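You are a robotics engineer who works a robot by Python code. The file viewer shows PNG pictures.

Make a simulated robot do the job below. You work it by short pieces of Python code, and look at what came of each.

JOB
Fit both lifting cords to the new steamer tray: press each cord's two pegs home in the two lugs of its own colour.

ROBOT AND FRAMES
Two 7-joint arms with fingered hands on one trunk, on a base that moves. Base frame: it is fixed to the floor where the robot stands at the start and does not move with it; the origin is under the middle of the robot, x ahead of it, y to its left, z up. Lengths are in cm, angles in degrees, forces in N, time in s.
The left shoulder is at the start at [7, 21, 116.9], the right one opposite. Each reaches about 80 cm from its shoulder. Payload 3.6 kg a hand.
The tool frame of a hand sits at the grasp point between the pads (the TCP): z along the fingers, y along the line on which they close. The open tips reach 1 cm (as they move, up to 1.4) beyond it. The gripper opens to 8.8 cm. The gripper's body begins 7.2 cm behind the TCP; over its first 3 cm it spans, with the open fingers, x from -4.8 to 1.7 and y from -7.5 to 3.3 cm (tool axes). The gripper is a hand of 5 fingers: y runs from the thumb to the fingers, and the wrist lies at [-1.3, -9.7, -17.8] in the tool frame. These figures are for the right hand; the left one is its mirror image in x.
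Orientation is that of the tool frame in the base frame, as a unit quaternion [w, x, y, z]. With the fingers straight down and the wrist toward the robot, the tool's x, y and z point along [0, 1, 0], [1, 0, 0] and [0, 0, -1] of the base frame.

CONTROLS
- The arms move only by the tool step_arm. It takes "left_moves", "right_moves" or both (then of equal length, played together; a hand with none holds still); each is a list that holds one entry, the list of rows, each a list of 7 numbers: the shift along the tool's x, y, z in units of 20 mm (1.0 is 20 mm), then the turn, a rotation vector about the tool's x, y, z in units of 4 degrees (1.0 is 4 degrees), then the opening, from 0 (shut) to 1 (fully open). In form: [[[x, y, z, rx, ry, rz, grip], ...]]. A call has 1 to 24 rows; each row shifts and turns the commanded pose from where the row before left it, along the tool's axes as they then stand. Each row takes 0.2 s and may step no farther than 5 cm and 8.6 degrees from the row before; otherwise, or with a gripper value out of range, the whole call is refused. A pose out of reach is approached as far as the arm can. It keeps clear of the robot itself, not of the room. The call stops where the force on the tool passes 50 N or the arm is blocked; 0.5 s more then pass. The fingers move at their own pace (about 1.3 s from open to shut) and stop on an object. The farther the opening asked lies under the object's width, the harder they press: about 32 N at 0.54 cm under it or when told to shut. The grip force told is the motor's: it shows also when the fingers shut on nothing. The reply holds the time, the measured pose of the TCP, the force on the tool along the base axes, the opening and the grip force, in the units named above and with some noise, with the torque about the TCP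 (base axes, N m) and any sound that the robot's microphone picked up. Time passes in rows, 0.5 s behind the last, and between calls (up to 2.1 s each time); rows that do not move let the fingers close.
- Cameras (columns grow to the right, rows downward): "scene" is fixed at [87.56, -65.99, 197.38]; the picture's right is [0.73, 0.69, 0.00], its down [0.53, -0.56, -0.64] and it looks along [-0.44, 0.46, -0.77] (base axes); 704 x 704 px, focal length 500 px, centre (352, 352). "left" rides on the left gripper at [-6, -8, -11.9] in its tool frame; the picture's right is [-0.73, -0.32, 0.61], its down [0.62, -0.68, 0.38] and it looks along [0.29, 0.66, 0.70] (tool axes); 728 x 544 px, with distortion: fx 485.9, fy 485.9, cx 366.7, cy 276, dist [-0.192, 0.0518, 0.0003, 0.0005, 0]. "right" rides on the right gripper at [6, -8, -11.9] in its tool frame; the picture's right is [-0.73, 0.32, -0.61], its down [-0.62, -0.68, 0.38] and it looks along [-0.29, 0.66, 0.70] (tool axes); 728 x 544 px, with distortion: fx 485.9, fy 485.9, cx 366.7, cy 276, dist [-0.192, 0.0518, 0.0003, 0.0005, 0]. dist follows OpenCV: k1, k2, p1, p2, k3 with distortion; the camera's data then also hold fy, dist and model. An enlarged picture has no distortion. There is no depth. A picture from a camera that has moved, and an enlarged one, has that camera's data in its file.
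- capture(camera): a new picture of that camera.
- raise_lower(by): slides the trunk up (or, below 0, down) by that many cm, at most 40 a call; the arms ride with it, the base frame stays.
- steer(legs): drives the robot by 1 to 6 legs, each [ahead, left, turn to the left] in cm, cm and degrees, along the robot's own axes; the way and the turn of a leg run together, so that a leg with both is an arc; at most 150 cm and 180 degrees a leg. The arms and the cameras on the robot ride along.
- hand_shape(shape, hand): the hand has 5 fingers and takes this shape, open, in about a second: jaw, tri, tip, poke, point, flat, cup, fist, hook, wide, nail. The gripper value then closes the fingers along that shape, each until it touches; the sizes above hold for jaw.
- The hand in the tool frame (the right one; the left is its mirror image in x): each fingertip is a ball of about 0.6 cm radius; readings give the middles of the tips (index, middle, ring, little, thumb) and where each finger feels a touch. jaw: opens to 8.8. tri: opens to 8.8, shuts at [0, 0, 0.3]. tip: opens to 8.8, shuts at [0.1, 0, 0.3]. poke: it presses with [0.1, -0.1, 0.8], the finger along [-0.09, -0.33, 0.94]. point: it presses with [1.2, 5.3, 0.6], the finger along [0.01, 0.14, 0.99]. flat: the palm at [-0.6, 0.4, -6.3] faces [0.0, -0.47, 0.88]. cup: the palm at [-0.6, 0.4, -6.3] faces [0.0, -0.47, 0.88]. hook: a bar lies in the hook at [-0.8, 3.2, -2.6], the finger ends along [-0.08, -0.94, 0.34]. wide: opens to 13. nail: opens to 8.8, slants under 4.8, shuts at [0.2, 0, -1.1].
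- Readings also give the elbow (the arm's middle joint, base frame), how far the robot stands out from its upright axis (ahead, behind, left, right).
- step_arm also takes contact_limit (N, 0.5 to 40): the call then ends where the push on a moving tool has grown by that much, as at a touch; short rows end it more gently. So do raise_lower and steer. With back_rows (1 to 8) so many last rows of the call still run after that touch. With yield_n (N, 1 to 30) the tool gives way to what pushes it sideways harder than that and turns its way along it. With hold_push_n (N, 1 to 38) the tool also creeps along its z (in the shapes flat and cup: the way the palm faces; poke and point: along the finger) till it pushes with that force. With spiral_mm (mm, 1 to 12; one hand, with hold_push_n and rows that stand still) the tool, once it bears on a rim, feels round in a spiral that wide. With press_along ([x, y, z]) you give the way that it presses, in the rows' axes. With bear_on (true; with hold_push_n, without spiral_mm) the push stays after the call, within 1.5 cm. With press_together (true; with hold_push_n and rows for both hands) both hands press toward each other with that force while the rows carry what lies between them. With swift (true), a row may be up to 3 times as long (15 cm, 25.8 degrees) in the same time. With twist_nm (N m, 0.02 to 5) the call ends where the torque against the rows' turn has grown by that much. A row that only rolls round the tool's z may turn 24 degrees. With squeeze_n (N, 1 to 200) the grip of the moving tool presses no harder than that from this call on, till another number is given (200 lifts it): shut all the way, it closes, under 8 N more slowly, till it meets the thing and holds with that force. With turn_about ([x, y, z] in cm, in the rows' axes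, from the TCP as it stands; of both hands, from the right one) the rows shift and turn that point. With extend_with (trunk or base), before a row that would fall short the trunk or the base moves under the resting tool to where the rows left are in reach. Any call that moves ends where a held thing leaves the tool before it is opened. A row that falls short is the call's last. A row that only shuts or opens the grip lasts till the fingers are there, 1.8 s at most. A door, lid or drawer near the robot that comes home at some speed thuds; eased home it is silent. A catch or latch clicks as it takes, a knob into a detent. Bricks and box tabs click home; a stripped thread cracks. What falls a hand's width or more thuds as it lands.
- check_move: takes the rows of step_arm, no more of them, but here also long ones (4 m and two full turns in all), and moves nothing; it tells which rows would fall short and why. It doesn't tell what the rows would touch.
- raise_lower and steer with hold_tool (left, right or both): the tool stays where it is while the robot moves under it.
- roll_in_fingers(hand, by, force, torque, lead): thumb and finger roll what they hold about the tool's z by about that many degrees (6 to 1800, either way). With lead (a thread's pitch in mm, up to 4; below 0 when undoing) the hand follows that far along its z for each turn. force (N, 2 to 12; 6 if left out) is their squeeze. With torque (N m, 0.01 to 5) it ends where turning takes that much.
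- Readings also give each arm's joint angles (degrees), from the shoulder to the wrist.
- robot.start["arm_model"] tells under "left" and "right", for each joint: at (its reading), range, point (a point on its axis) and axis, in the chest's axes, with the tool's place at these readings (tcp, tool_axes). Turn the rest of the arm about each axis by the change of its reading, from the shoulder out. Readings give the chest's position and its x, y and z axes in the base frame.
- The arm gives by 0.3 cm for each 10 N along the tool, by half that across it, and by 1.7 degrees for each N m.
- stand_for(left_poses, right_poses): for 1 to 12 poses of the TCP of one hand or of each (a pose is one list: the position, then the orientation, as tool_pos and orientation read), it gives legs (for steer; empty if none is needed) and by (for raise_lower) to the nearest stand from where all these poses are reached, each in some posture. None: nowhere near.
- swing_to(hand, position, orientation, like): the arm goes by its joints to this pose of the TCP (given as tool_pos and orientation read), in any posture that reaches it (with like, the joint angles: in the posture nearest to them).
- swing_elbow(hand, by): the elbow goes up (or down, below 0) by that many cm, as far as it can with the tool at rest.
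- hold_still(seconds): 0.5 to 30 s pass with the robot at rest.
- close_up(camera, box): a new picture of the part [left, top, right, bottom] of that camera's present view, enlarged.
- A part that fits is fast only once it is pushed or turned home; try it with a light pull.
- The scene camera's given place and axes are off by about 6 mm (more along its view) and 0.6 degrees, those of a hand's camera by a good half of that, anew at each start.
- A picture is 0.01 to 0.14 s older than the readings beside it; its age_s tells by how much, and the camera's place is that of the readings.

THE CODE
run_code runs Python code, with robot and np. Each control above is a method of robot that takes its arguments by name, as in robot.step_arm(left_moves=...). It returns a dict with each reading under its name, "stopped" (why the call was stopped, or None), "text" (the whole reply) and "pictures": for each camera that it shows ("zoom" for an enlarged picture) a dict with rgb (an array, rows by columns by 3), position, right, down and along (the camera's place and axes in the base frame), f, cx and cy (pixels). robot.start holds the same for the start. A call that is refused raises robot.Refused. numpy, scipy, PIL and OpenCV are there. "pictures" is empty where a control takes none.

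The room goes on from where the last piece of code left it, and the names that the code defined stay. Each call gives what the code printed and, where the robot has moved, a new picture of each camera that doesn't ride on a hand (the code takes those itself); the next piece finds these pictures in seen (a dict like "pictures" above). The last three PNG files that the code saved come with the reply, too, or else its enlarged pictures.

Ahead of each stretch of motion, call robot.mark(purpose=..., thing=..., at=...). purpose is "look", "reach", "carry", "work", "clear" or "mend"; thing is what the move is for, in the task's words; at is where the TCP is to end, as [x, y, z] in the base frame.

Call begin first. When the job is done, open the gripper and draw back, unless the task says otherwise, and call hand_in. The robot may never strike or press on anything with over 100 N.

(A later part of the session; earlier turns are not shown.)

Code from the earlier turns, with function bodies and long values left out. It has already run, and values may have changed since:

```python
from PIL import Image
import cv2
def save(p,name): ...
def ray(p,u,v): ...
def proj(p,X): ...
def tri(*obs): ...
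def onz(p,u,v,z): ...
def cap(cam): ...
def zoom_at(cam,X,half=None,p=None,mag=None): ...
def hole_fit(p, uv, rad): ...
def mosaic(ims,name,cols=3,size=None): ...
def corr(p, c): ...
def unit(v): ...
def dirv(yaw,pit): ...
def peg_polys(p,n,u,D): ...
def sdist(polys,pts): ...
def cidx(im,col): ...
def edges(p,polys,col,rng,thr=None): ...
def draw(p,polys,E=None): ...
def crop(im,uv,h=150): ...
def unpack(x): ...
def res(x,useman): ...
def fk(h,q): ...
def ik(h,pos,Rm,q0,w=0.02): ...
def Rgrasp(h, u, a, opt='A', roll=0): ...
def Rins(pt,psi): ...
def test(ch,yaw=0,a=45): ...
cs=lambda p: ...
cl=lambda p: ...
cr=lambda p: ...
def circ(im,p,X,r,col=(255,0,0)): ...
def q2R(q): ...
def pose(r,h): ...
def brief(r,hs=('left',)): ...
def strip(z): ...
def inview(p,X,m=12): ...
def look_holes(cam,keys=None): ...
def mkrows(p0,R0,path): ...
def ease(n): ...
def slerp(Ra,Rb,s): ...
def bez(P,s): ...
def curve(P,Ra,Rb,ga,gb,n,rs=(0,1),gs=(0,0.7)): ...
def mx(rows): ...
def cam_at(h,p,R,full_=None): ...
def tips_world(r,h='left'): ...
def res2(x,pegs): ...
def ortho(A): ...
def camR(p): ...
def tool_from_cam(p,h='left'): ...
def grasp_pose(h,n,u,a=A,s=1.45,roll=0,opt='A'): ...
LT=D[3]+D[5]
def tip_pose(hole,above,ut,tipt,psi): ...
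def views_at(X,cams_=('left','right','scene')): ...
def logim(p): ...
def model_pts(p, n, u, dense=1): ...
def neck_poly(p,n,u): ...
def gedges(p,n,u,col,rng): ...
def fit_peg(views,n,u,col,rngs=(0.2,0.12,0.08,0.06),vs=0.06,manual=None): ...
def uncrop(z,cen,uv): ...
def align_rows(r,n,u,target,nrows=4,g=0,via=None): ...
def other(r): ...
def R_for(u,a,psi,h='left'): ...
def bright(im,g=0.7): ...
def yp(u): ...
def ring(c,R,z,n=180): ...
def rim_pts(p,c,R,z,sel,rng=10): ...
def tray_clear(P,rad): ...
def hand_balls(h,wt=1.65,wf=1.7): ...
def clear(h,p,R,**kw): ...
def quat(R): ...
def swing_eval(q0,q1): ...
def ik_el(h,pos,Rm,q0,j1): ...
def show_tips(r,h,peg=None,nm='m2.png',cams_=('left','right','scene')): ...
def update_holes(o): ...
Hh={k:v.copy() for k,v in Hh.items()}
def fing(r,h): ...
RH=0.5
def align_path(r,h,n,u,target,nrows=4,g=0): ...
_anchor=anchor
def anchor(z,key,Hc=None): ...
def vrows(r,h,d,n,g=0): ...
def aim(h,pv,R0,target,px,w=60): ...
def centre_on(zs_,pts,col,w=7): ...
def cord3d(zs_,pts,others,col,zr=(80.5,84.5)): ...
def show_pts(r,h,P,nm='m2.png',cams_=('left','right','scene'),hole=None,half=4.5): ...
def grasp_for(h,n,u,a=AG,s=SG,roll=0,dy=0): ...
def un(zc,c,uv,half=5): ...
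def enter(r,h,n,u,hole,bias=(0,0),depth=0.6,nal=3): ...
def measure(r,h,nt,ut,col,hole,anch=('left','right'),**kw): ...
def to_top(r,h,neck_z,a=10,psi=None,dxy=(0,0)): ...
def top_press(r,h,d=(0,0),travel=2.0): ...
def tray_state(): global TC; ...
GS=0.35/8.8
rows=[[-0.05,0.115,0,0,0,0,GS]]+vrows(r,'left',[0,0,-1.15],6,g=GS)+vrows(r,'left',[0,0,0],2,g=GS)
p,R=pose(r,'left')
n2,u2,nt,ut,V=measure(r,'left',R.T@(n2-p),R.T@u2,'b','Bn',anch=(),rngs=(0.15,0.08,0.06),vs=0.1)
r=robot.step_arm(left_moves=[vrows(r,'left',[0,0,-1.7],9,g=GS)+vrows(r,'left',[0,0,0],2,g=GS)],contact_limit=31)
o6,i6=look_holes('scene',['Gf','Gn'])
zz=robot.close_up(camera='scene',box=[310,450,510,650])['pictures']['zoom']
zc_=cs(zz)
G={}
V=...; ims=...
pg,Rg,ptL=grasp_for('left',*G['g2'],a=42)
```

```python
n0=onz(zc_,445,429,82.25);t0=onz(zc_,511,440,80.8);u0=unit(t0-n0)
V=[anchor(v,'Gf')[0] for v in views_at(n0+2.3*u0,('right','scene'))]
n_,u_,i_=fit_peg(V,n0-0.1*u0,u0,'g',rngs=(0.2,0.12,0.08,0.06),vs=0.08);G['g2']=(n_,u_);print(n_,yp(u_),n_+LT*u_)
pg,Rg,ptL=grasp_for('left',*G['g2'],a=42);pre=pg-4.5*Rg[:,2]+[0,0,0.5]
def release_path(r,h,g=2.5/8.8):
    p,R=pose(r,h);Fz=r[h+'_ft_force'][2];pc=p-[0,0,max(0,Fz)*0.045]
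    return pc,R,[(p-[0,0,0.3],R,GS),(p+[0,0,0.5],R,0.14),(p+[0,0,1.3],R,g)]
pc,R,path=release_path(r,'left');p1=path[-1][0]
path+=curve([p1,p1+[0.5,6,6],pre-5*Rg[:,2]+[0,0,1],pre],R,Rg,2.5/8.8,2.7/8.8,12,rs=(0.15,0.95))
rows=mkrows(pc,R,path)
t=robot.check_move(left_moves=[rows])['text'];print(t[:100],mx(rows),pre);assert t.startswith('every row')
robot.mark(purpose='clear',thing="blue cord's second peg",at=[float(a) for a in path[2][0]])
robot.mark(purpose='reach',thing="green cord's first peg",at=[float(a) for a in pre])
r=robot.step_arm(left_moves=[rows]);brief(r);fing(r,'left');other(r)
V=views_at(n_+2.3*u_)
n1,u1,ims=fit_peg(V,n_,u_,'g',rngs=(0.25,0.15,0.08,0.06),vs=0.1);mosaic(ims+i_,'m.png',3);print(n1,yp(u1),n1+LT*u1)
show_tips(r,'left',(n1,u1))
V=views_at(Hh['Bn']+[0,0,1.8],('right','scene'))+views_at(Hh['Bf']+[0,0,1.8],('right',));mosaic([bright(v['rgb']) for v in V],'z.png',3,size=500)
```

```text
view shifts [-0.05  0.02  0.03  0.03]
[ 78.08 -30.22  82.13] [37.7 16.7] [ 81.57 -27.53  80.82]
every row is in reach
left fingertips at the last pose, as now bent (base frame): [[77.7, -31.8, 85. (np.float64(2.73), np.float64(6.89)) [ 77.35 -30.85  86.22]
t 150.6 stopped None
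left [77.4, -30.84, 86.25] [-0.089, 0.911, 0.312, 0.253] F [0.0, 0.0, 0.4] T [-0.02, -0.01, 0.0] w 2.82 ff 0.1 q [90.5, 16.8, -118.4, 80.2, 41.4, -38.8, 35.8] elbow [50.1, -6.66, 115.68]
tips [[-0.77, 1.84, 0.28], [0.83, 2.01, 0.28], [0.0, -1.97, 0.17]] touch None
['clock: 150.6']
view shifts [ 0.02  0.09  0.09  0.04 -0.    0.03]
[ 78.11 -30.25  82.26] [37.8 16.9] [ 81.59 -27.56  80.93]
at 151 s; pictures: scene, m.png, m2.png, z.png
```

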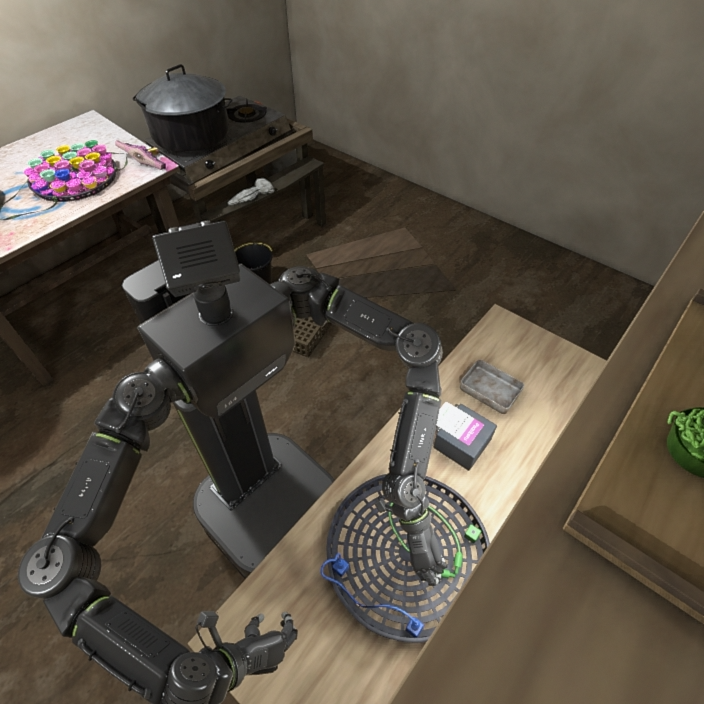

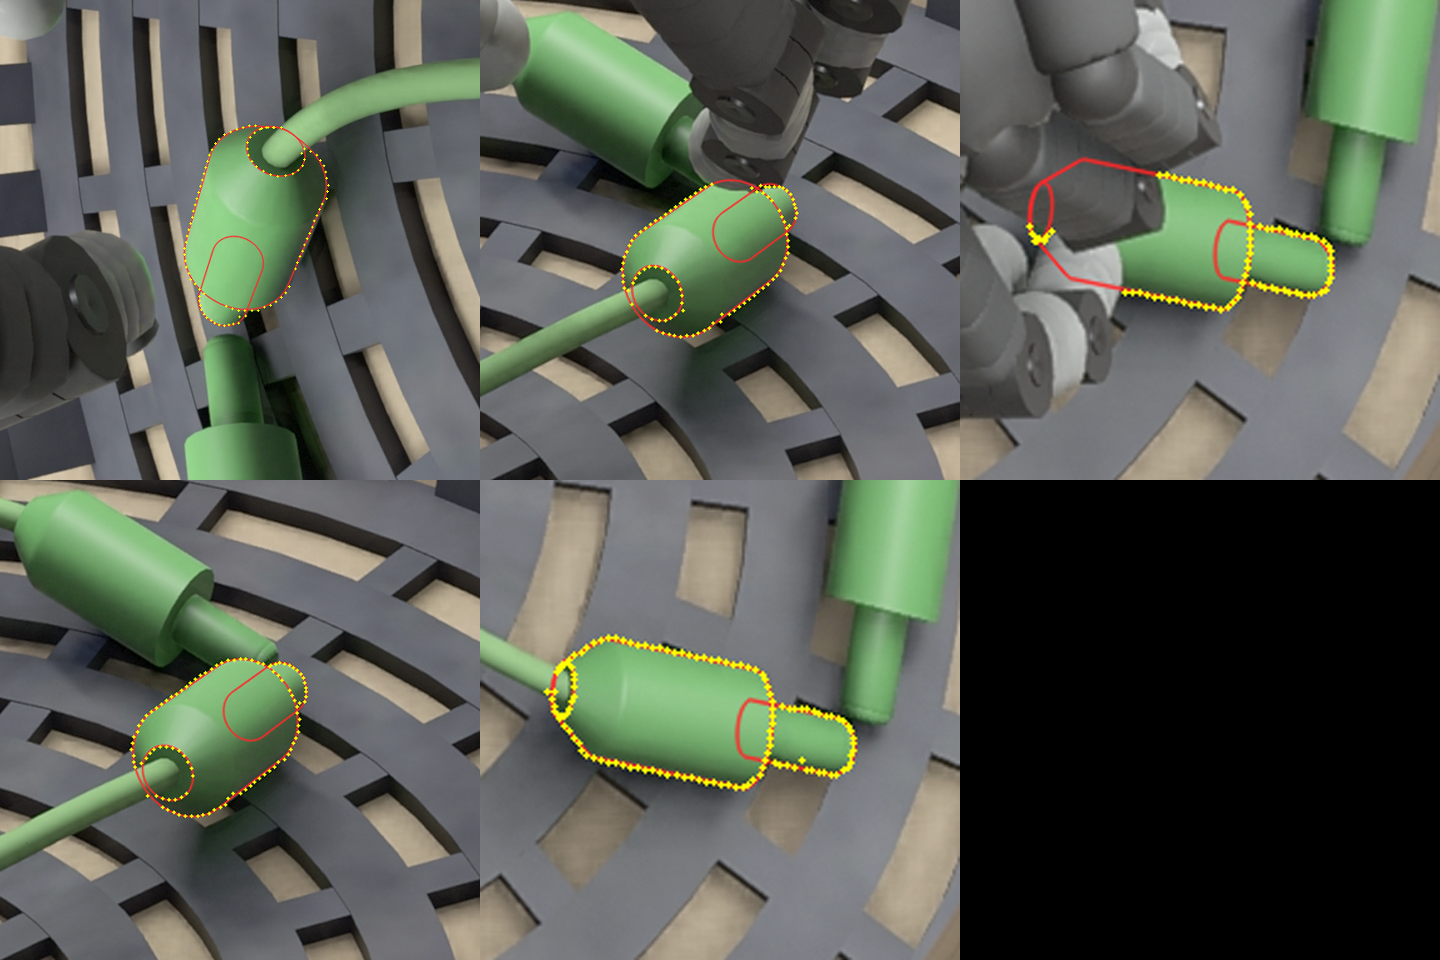

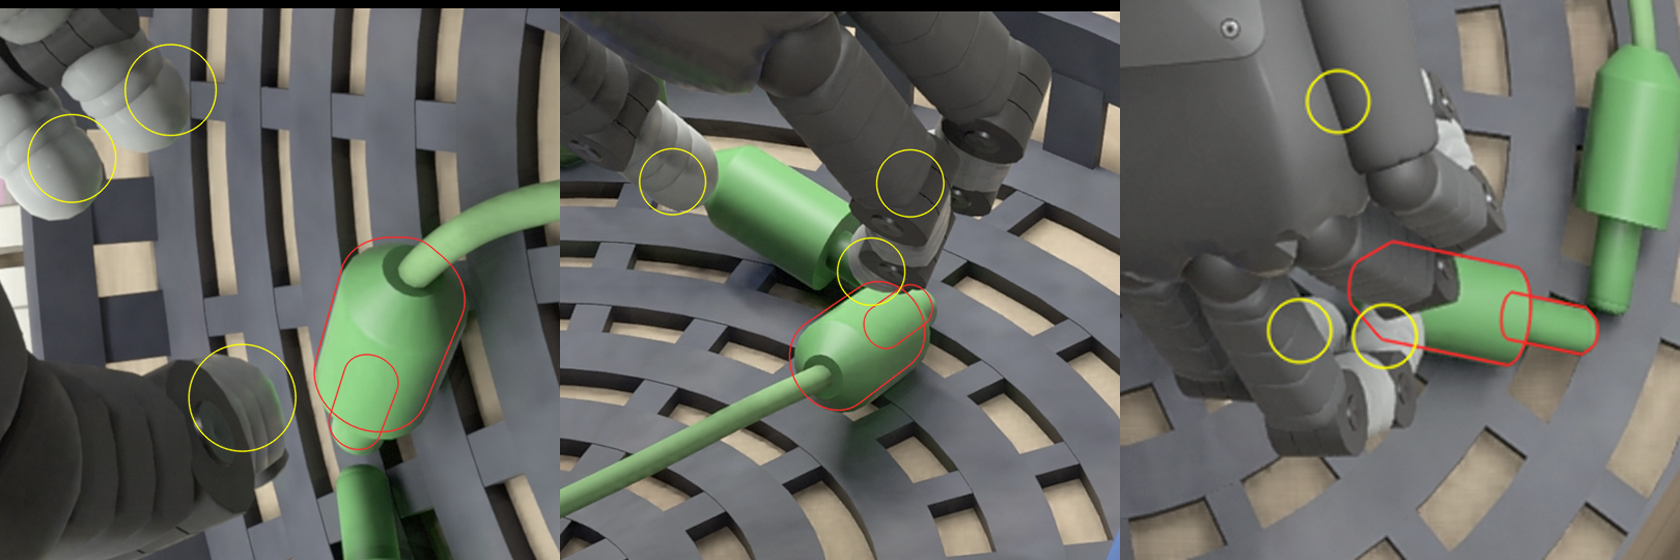

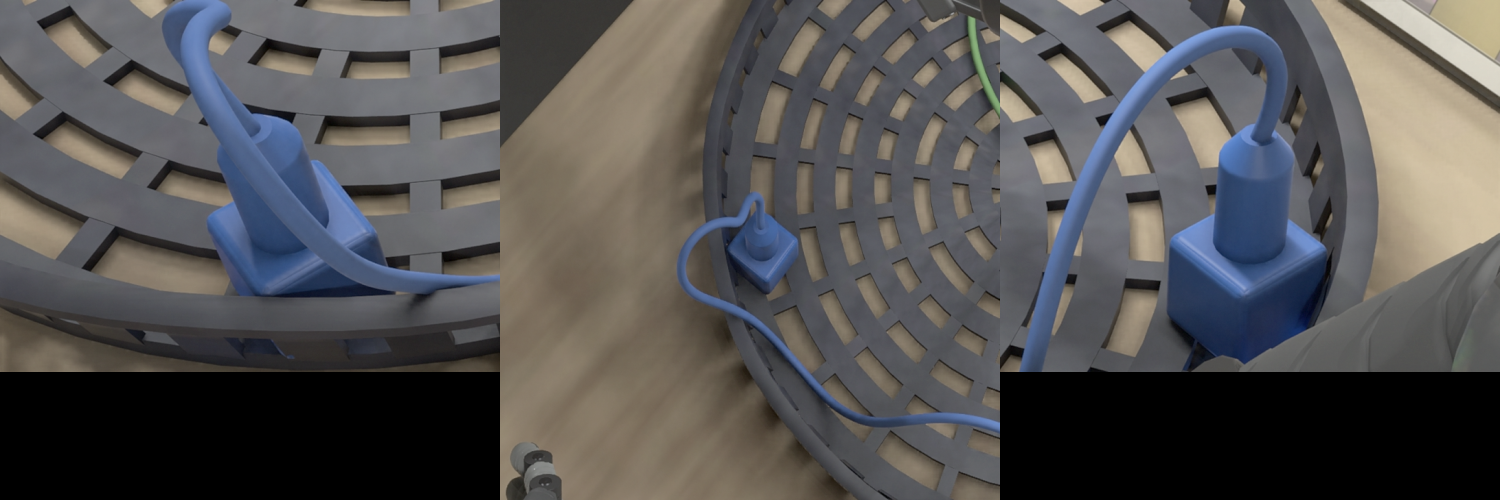

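```python
n1=n1-[0,0,0.04]
pg,Rg,ptL=grasp_for('left',n1,u1,a=42,s=1.6)
pL,RL=pose(r,'left')
rows=mkrows(pL,RL,curve([pL,pg-2.4*Rg[:,2]+[0,0,0.3],pg],RL,Rg,2.7/8.8,2.7/8.8,6))
robot.mark(purpose='reach',thing="green cord's first peg",at=[float(a) for a in pg])
r=robot.step_arm(left_moves=[rows],contact_limit=4,squeeze_n=12);brief(r);fing(r,'left')
show_tips(r,'left',(n1,u1),nm='m.png')
p,R=pose(r,'left');print('err',p-pg)
if np.linalg.norm(p-pg)<0.25 and not r['stopped']:
    r=robot.step_arm(left_moves=[[[0,0,0,0,0,0,0]]],squeeze_n=12);brief(r);fing(r,'left')
    p,R=pose(r,'left');V=views_at(n1+2*u1)
    n_,u_,ims=fit_peg(V,n1,u1,'g',rngs=(0.3,0.2,0.12,0.08),vs=0.1);nt,ut=R.T@(n_-p),R.T@u_;print('in tool',nt,ut);mosaic(ims,'m2.png',3)
```

```text
t 153.1 stopped None
left [79.37, -29.35, 81.91] [-0.09, 0.911, 0.313, 0.253] F [0.3, 0.7, -0.4] T [0.0, -0.02, -0.02] w 2.82 ff 0.0 q [85.2, 14.6, -120.0, 70.3, 39.8, -32.2, 34.8] elbow [49.96, -7.53, 112.83]
tips [[-0.77, 1.84, 0.28], [0.83, 2.01, 0.28], [0.0, -1.97, 0.17]] touch None
err [ 0.11  0.07 -0.03]
t 154.6 stopped None
left [79.36, -29.36, 81.89] [-0.09, 0.911, 0.313, 0.253] F [0.3, 0.5, -0.1] T [0.02, 0.0, 0.02] w 1.27 ff 8.3 q [85.1, 14.6, -120.0, 70.3, 39.7, -32.2, 34.8] elbow [49.96, -7.53, 112.83]
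tips [[-0.64, 1.16, 0.4], [0.73, 1.16, 0.39], [0.04, -1.25, 0.19]] touch [[-0.6, 0.88, 0.28], [0.56, 0.71, 0.36], None, None, [-0.05, -0.8, 0.32]]
view shifts [ 0.06 -0.02  0.04 -0.05 -0.   -0.  ]
in tool [-1.17  0.21 -1.  ] [ 0.67 -0.06  0.74]
at 155 s; pictures: scene, m.png, m2.png
```

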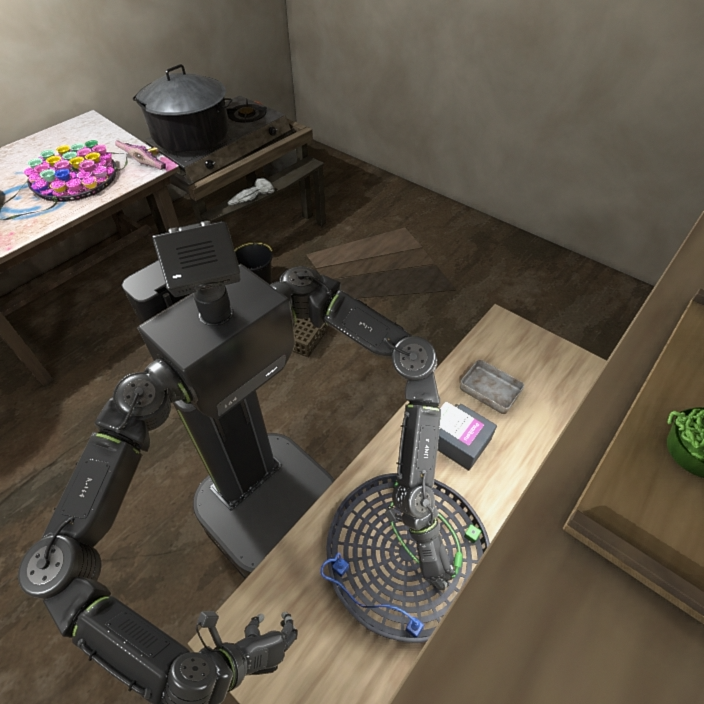

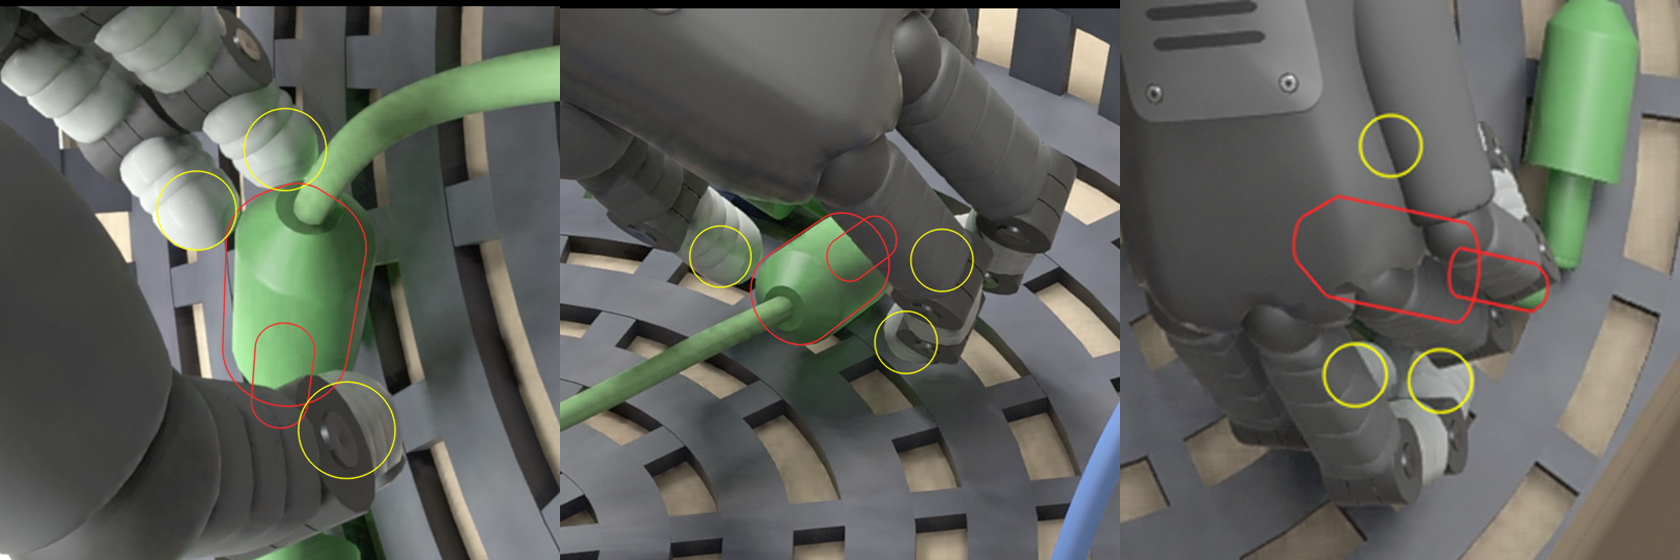

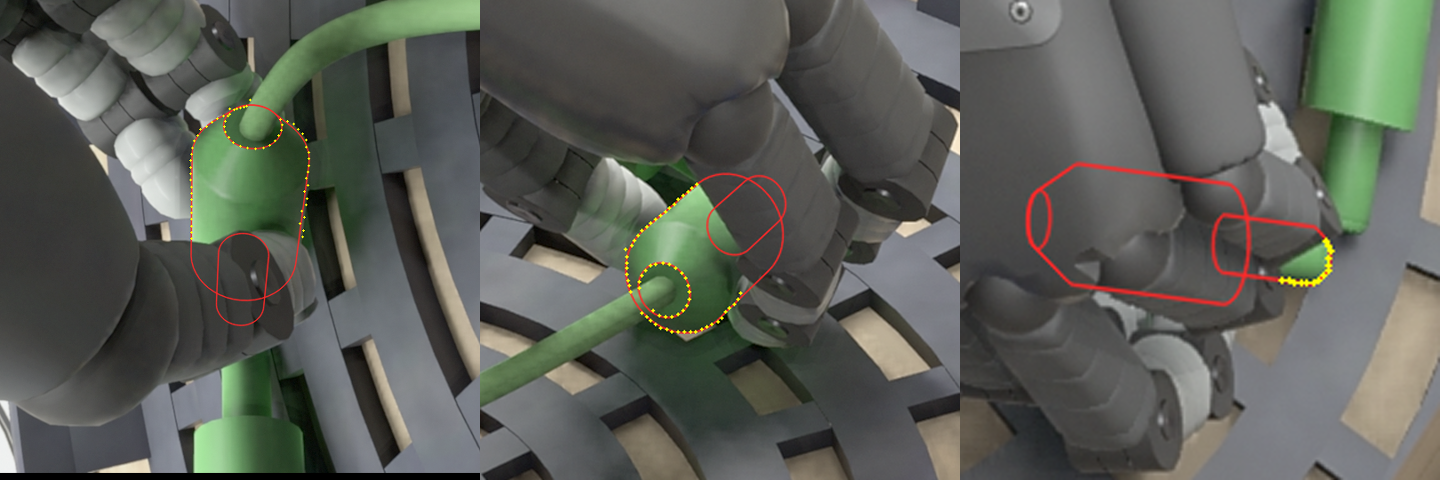

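```python
p,R=pose(r,'left')
ut=unit([np.sin(np.radians(37)),-0.05,np.cos(np.radians(37))]);nt=np.array([0,0.05,0.22])-1.65*ut
pe,Re=tip_pose(Hh['Gn'],1.1,ut,nt+LT*ut,-38)
pf=pe-[0,0,2.4];B=np.vstack(list(hand_balls('left').values())+[np.array([[1.3,-9.7,-17.8,4.8],[1,-6.5,-13.3,3.9]])]);W=pf+B[:,:3]@Re.T
e=np.maximum(np.abs(W-[61.5,1.2,83.9])-[7.6,6.6,3.9],0);print('printer clearance',(np.linalg.norm(e,axis=1)-B[:,3]).min(),clear('left',pf,Re,wt=1.25,wf=1.15))
path=curve([p,p+[-0.5,-0.3,10],pe+[3,-3,9],pe],R,Re,0,0,17,rs=(0.1,0.95))
rows=mkrows(p,R,path)
Rn,_=R_for(np.array([0,0,-1.]),2,-35,'left')
t=robot.check_move(left_moves=[rows+mkrows(pe,Re,[(pf,Re,0),(pe,Rn,0)])])['text'];print(t[:200],mx(rows),pe);assert t.startswith('every row')
robot.mark(purpose='carry',thing="green cord's first peg",at=[float(a) for a in pe])
r=robot.step_arm(left_moves=[rows]);brief(r);fing(r,'left');other(r)
n2,u2,nt,ut,V=measure(r,'left',nt,ut,'g','Gn',rngs=(0.45,0.3,0.2,0.12,0.08,0.06))
pl,_=cap('left');pr,_=cap('right');mosaic([bright(pl['rgb'],.8),bright(pr['rgb'],.8)],'m2.png',2)
zz=robot.close_up(camera='scene',box=[310,450,510,650])['pictures']['zoom'];save(zz,'z.png')
```

```text
printer clearance 3.47278305346109 {'thumb': 1.03, 'index': 1.47, 'middle': 0.65, 'ring': 2.42, 'little': 2.19, 'cam': 13.86}
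every row is in reach
left fingertips at the last pose, as now bent (base frame): [[60.3, -20.8, 87.0], [61.1, -19.6, 87.0], [60.5, -17.4, 92.3], [61.0, -16.6, 92.6], [58.8, -18.9, 87.1]] (np.float64(2.37), np.float64(6.34)) [ 59.79 -19.64  87.25]
t 158.8 stopped None
left [59.68, -19.54, 87.27] [0.159, 0.857, 0.407, -0.272] F [-0.2, 1.0, -0.2] T [0.04, 0.01, -0.01] w 1.08 ff 12.2 q [73.1, 60.1, -98.4, 99.7, 129.7, -32.6, -20.3] elbow [36.99, 12.22, 111.48]
tips [[-0.7, 1.22, 0.29], [0.82, 0.92, 0.32], [0.04, -1.25, 0.19]] touch [[-0.61, 0.93, 0.29], [0.61, 0.68, 0.58], None, None, [-0.09, -0.77, 0.25]]
['clock: 158.8']
anchor left ('no', ([-0.16, 0.28], 0.53)); anchor right ([-0.12, -0.06], 1.0); view shifts [-0.09  0.   -0.02  0.01 -0.08  0.03]
dir [-0.074, -0.079, -0.994] tip-hole [-0.24 -0.33  1.13] in tool [-0.91  0.34 -1.13] [ 0.51 -0.06  0.86]
at 159 s; pictures: scene, m.png, m2.png, z.png
```

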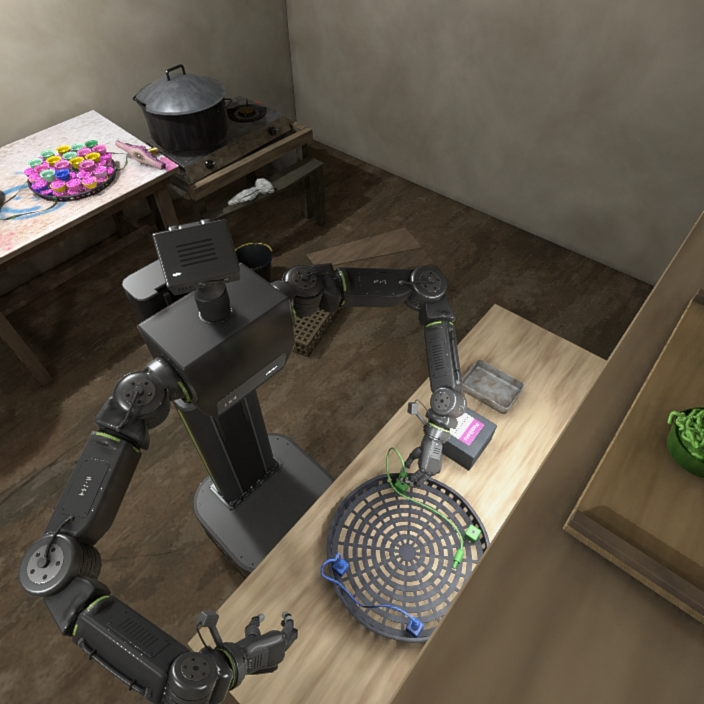

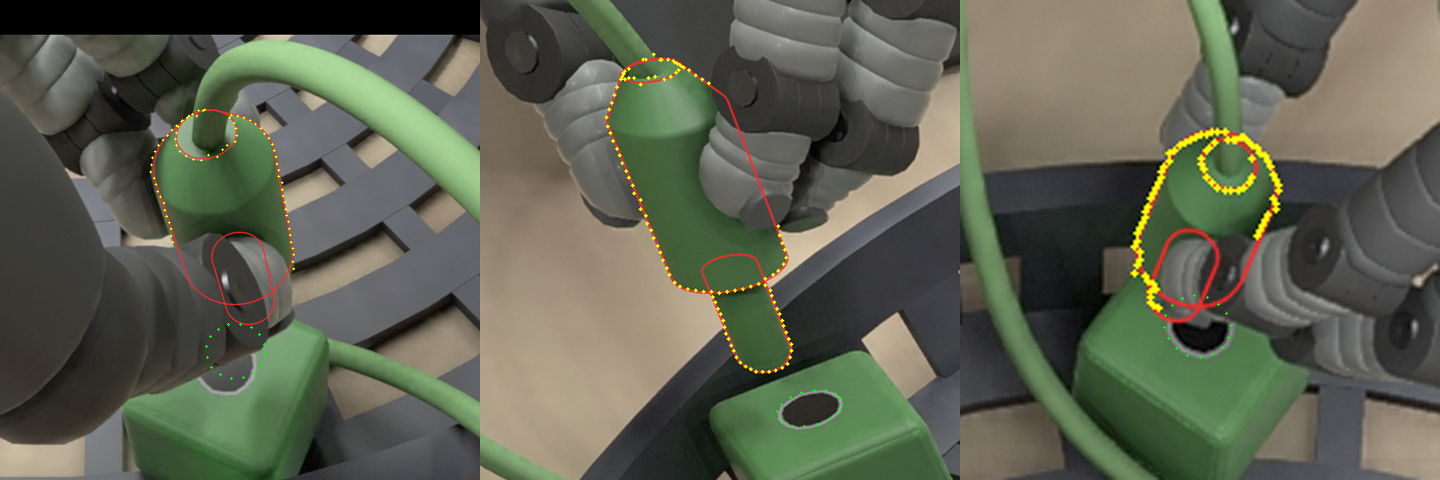

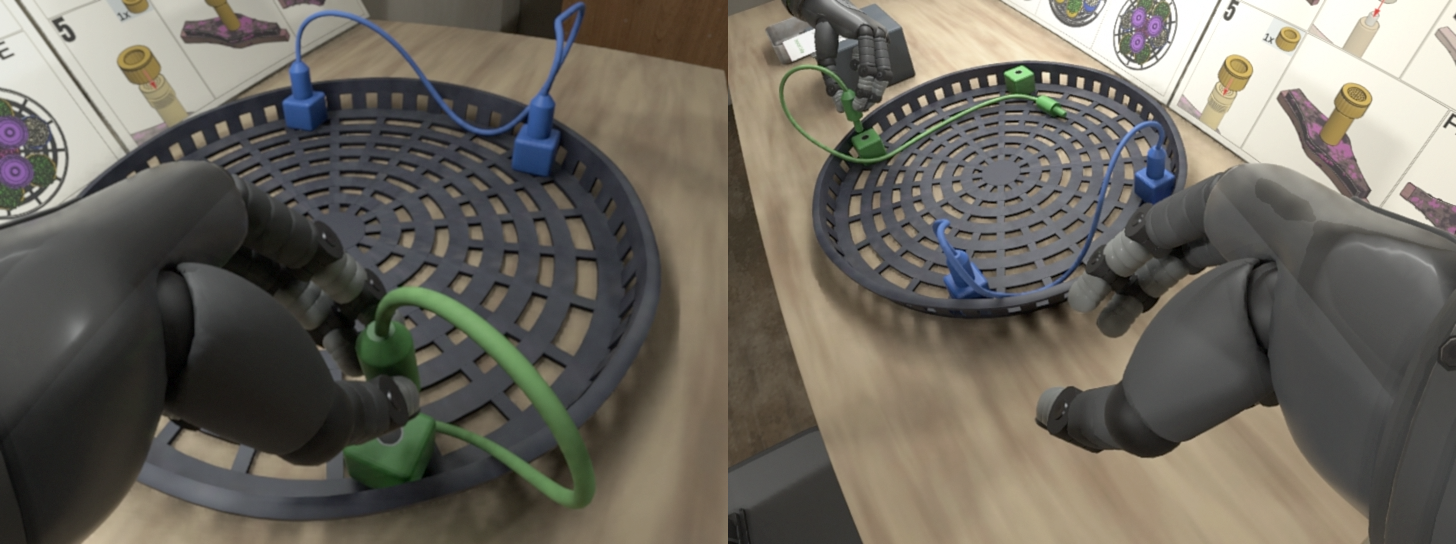

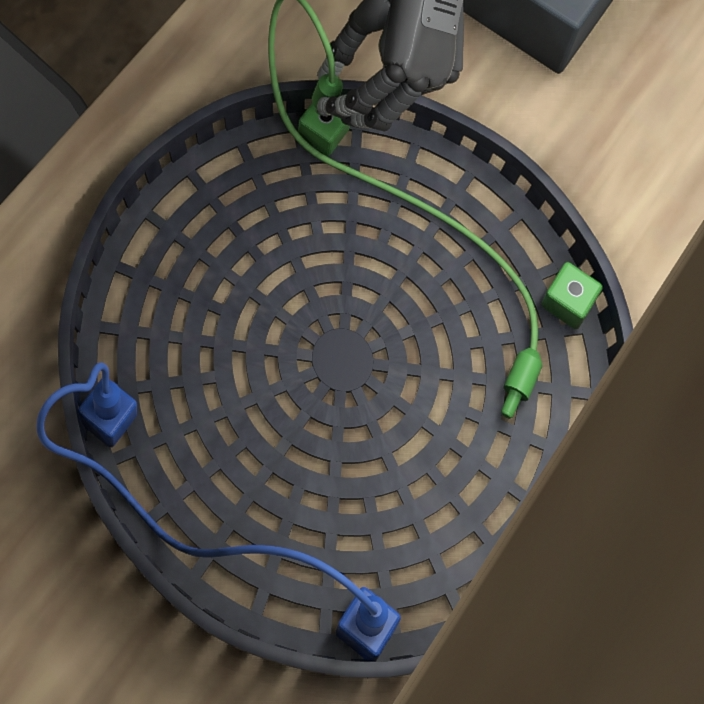

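```python
ATH=0.45
def anchor(z,key,Hc=None):
    zz,info=_anchor(z,key,Hc)
    return (zz,info) if info and info[1]>ATH else (z,('no',info))
n2,u2,nt,ut,V=measure(r,'left',nt,ut,'g','Gn',anch=('left','right','scene'),rngs=(0.3,0.2,0.12,0.08,0.06))
```

```text
anchor left ([-0.16, 0.28], 0.53); anchor right ([-0.12, -0.07], 1.0); anchor scene ([0.04, 0.0], 0.57); view shifts [-0.03 -0.04  0.    0.05 -0.01 -0.02]
dir [-0.073, -0.078, -0.994] tip-hole [-0.24 -0.49  1.26] in tool [-1.09  0.44 -1.15] [ 0.51 -0.06  0.86]
at 159 s; pictures: m.png
```

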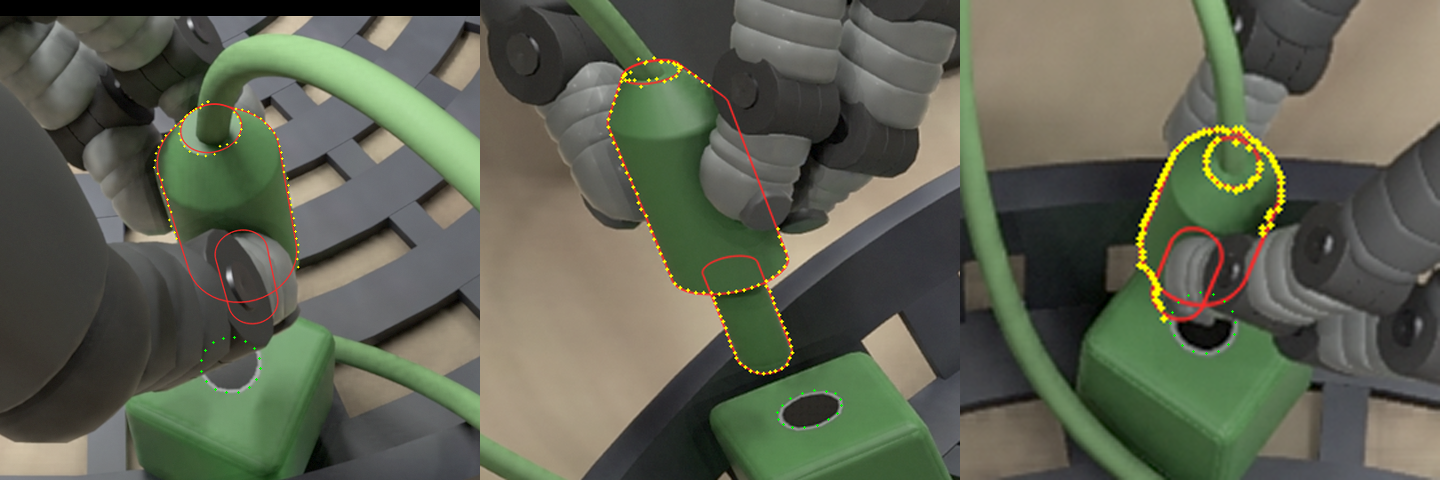

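```python
rows,pe=enter(r,'left',n2,u2,'Gn',bias=(0.04,0.04),depth=0.6,nal=4)
robot.mark(purpose='work',thing="green cord's first peg",at=[float(a) for a in pe])
r=robot.step_arm(left_moves=[rows],contact_limit=5);brief(r);fing(r,'left');other(r)
n2,u2,nt,ut,V=measure(r,'left',nt+[0.15,-0.1,0],ut,'g','Gn',anch=('right',),rngs=(0.3,0.15,0.08,0.06),vs=0.1)
```

```text
t 160.8 stopped None
left [59.85, -19.3, 85.66] [0.144, 0.871, 0.412, -0.225] F [0.8, 0.3, 2.9] T [-0.02, 0.01, -0.01] w 1.13 ff 12.2 q [77.3, 60.1, -104.9, 102.1, 123.6, -26.8, -18.0] elbow [36.98, 12.2, 112.3]
tips [[-0.7, 1.22, 0.29], [0.88, 0.93, 0.16], [0.04, -1.25, 0.19]] touch [[-0.6, 0.97, 0.37], [0.51, 0.68, 0.55], None, None, [-0.07, -0.79, 0.26]]
['clock: 160.8']
anchor right ([-0.09, -0.05], 0.72); view shifts [ 0.    0.01  0.02  0.   -0.03  0.06]
dir [-0.019, -0.018, -1.0] tip-hole [-0.04  0.1  -0.52] in tool [-0.96  0.24 -1.09] [ 0.49 -0.07  0.87]
at 161 s; pictures: scene, m.png
```

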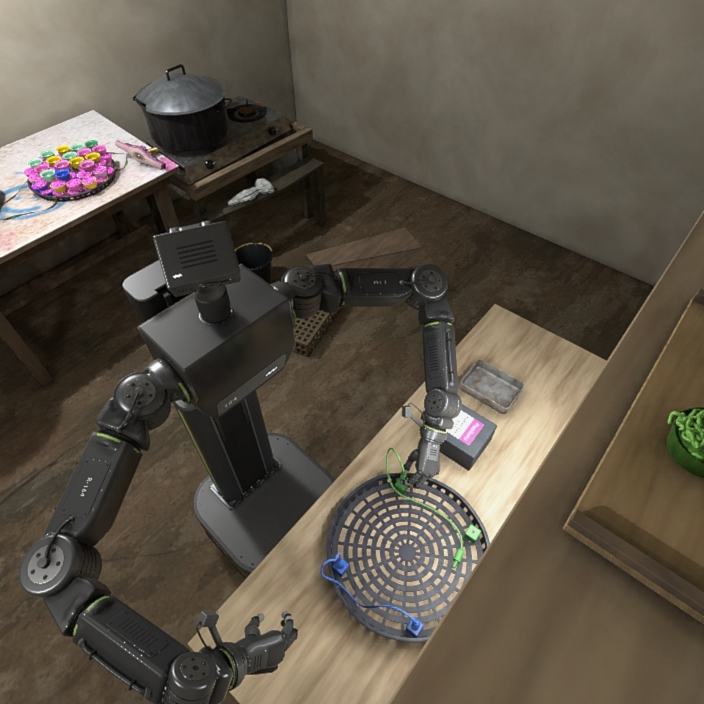

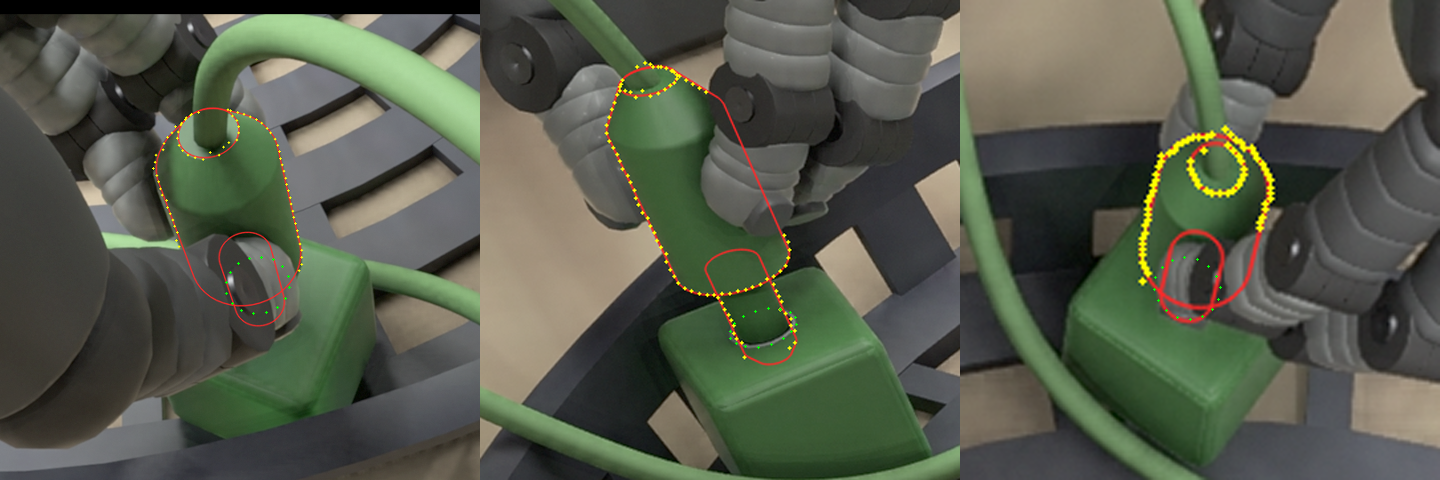

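```python
r=robot.step_arm(left_moves=[vrows(r,'left',[0,-0.03,-0.95],5)],contact_limit=7.5,squeeze_n=16);brief(r);fing(r,'left');other(r)
n2,u2,nt,ut,V=measure(r,'left',nt,ut,'g','Gn',anch=('right',),rngs=(0.25,0.15,0.08,0.06),vs=0.1);print(n2)
```

```text
t 162.7 stopped stopped in row 5 (left hand): the force on the tool changed by as much as was asked; the commanded pose now lies on the row's line, as far along as the tool got
left [59.77, -19.29, 84.99] [0.144, 0.871, 0.412, -0.225] F [-0.6, 0.5, 3.0] T [0.02, 0.01, 0.01] w 1.03 ff 16.0 q [76.0, 59.7, -104.3, 101.3, 123.7, -26.6, -18.9] elbow [36.8, 11.88, 111.65]
tips [[-0.66, 1.13, 0.4], [0.88, 0.93, 0.16], [-0.01, -1.15, 0.19]] touch [[-0.62, 0.96, 0.35], [0.46, 0.63, 0.7], None, None, [-0.08, -0.82, 0.28]]
['clock: 162.7', "stopped in row 5 (left hand): the force on the tool changed by as much as was asked; the commanded pose now lies on the row's line, as far along as the tool got"]
anchor right ([-0.1, -0.05], 0.73); view shifts [-0.03  0.01  0.01  0.   -0.05  0.06]
dir [-0.04, -0.007, -0.999] tip-hole [-0.08  0.19 -1.17] in tool [-0.87  0.34 -1.16] [ 0.48 -0.09  0.87]
[ 59.86 -19.56  86.46]
at 163 s; pictures: scene, m.png
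```

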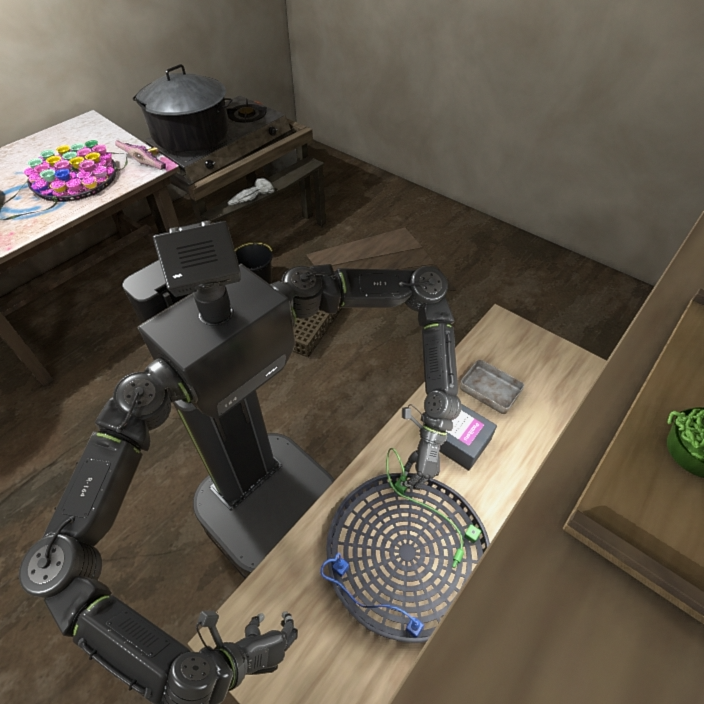

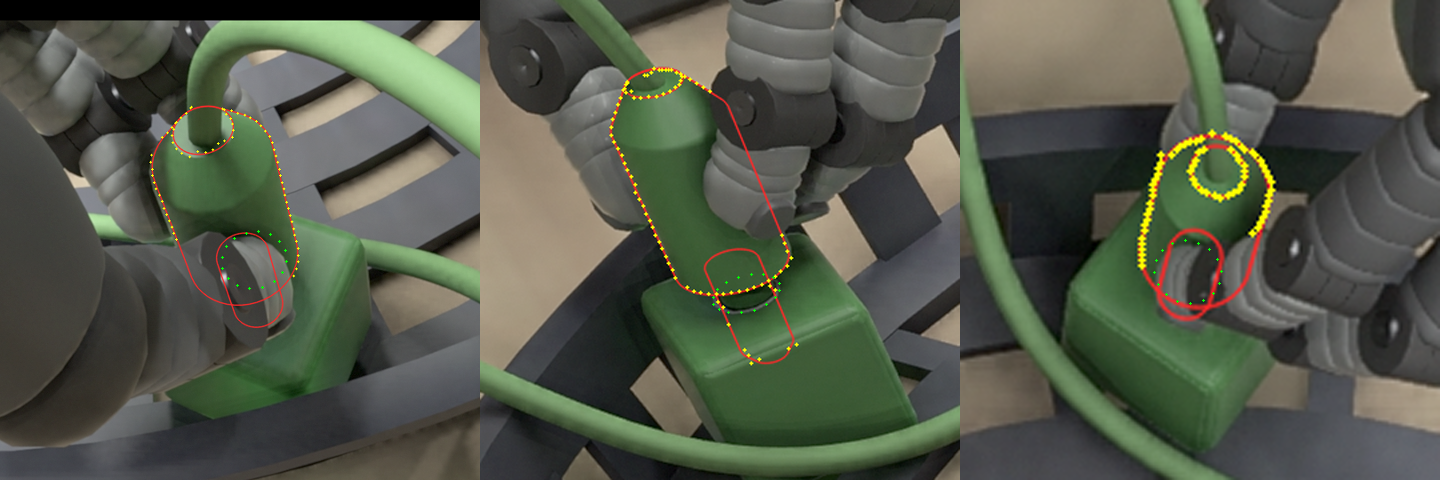

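```python
def to_seat(r,h,n_vis,neck_z,psi=None):
    p,R=pose(r,h);ax=(p+R@np.array([0,0.05,0.27]))[:2];ax=0.4*ax+0.6*n_vis[:2]
    if psi is None: psi=np.degrees(np.arctan2(R[1,1],R[0,1]))
    Rn,_=R_for(np.array([0,0,-1.]),2,psi,h)
    off=Rn@np.array([0,0.08,0.5]);pn=np.r_[ax-off[:2],neck_z+0.95]
    pc=p-[0,0,max(0,r[h+'_ft_force'][2])*0.04];g=2.3/8.8
    path=[(p,R,g)]+curve([p,p+[0,0,1.3],pn],R,Rn,g,g,6)
    path[-1]=(pn,Rn,0.17);path.append((pn,Rn,GS))
    return mkrows(pc,R,path),pn
rows,pn=to_seat(r,'left',n2+0.5*u2,Hh['Gn'][2]+LT-1.1)
t=robot.check_move(left_moves=[rows])['text'];print(t[:100],mx(rows),pn);assert t.startswith('every row')
robot.mark(purpose='work',thing="green cord's first peg",at=[float(a) for a in pn])
r=robot.step_arm(left_moves=[rows],squeeze_n=40);brief(r);fing(r,'left');other(r)
p,R=pose(r,'left')
n2,u2,nt,ut,V=measure(r,'left',R.T@(n2-p),R.T@u2,'g','Gn',anch=(),rngs=(0.25,0.15,0.08,0.06),vs=0.1)
show_tips(r,'left',(n2,u2));print(n2)
```

```text
every row is in reach
left fingertips at the last pose, as now bent (base frame): [[60.2, -20.8, 87. (np.float64(0.54), np.float64(6.23)) [ 59.75 -19.45  87.48]
t 166.3 stopped None
left [59.7, -19.36, 87.69] [0.004, 0.901, 0.433, -0.016] F [-0.6, 0.6, -0.4] T [0.0, 0.0, 0.02] w 0.07 ff 0.9 q [93.7, 56.3, -116.7, 119.8, 55.4, -36.7, 42.4] elbow [38.96, 11.21, 116.88]
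tips [[-0.69, 0.59, 0.42], [0.8, 0.54, 0.17], [-0.06, -0.33, 0.07]] touch None
['clock: 166.3']
view shifts [-0.07 -0.02 -0.08  0.06  0.02  0.02]
dir [-0.058, 0.029, -0.998] tip-hole [-0.02  0.3  -1.2 ] in tool [0.02 0.4  1.27] [ 0.02 -0.06  1.  ]
[ 60.   -19.62  86.42]
at 166 s; pictures: scene, m.png, m2.png
```

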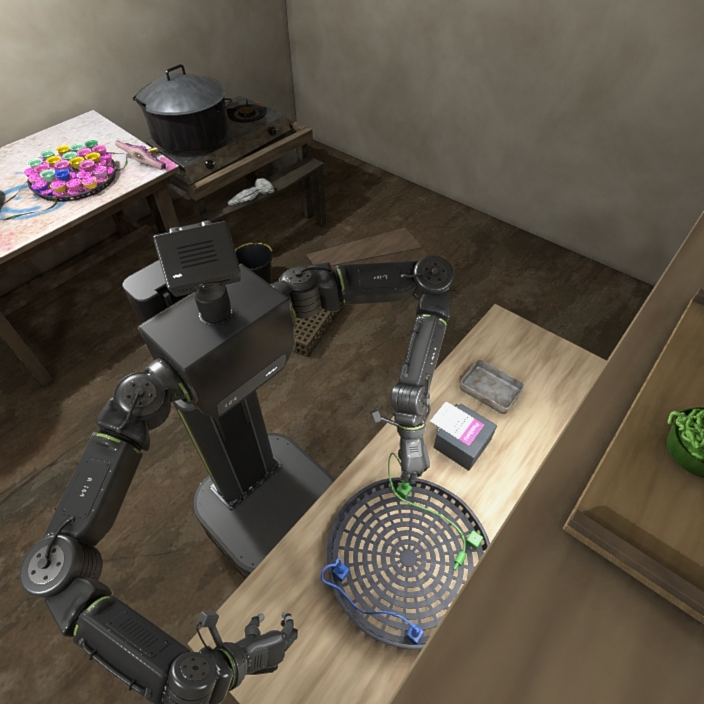

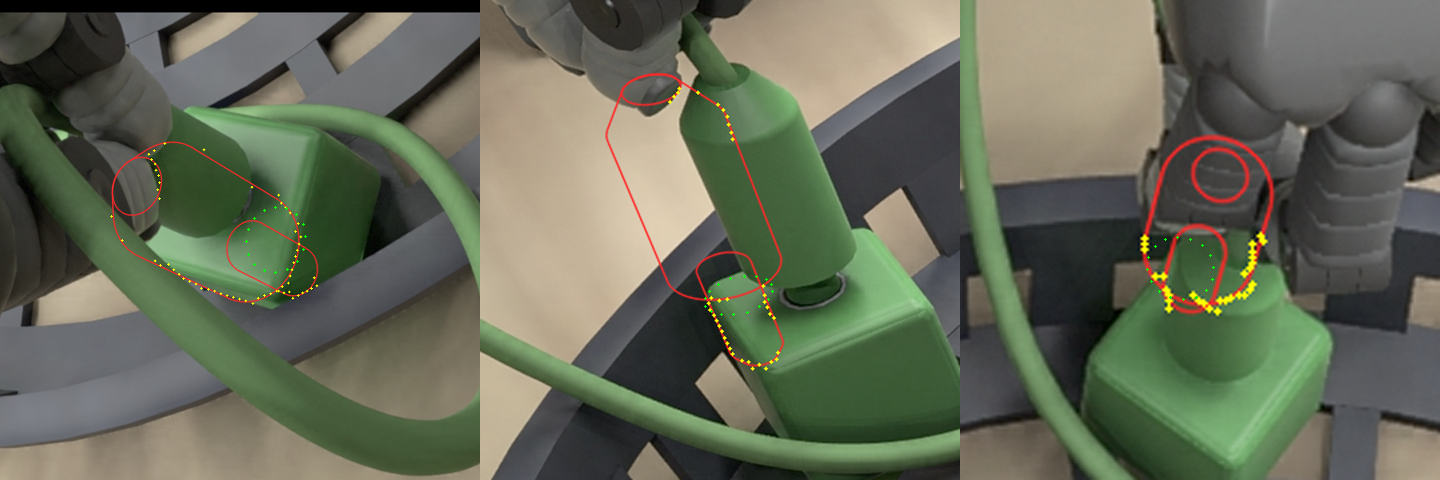

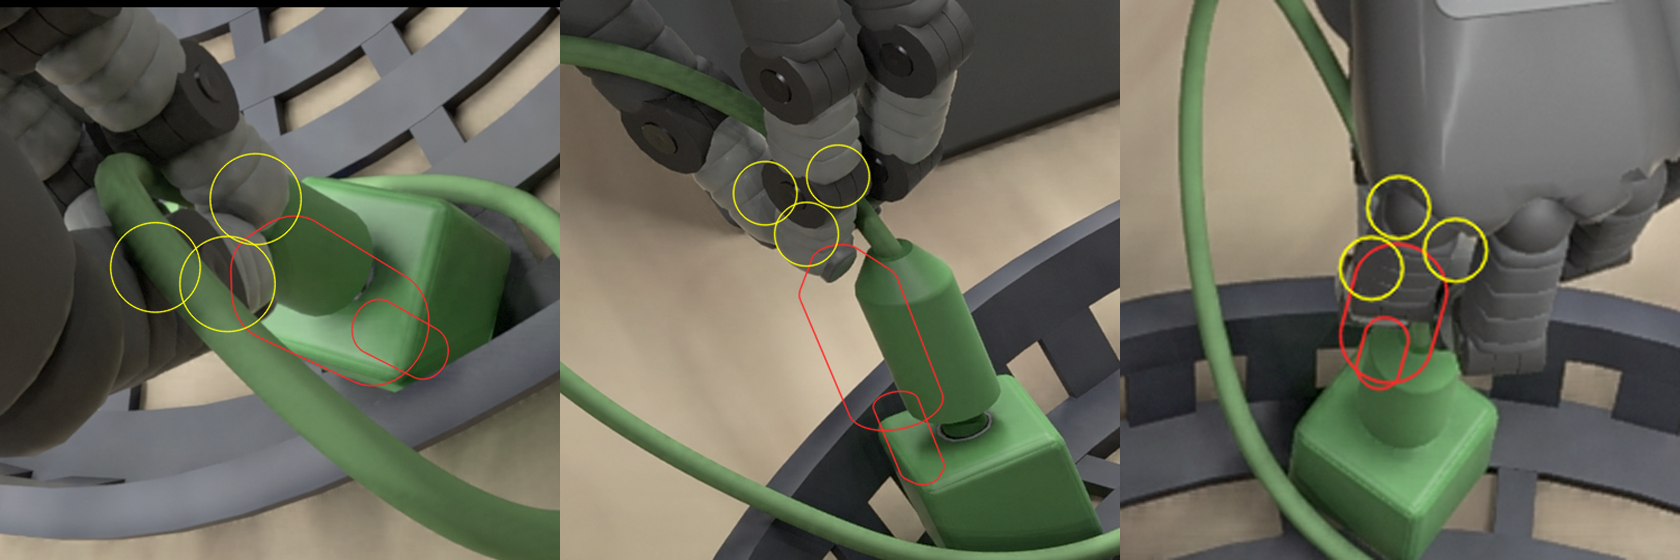

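```python
ps,_=cap('scene')
zt=zoom_at('scene',np.array([71,-31,82.]),p=ps,mag=3.0);save(zt,'a.png')
zg=zoom_at('scene',Hh['Gf'],p=ps,mag=6)
zc=cs(zg);im=bright(zg['rgb']).copy()
for q in proj(zc,ring(Hh['Gf'],RH,83.06,16)[0]): cv2.circle(im,tuple(np.round(q).astype(int)),1,(255,0,0),-1)
Image.fromarray(im).save('b.png')
show_pts(r,'left',[np.array([60.8,-20.7,86.6])],hole='Gn')
print(proj(zc,Hh['Gf']))
```

```text
[367.54 333.7 ]
at 166 s; pictures: a.png, b.png, m2.png
```

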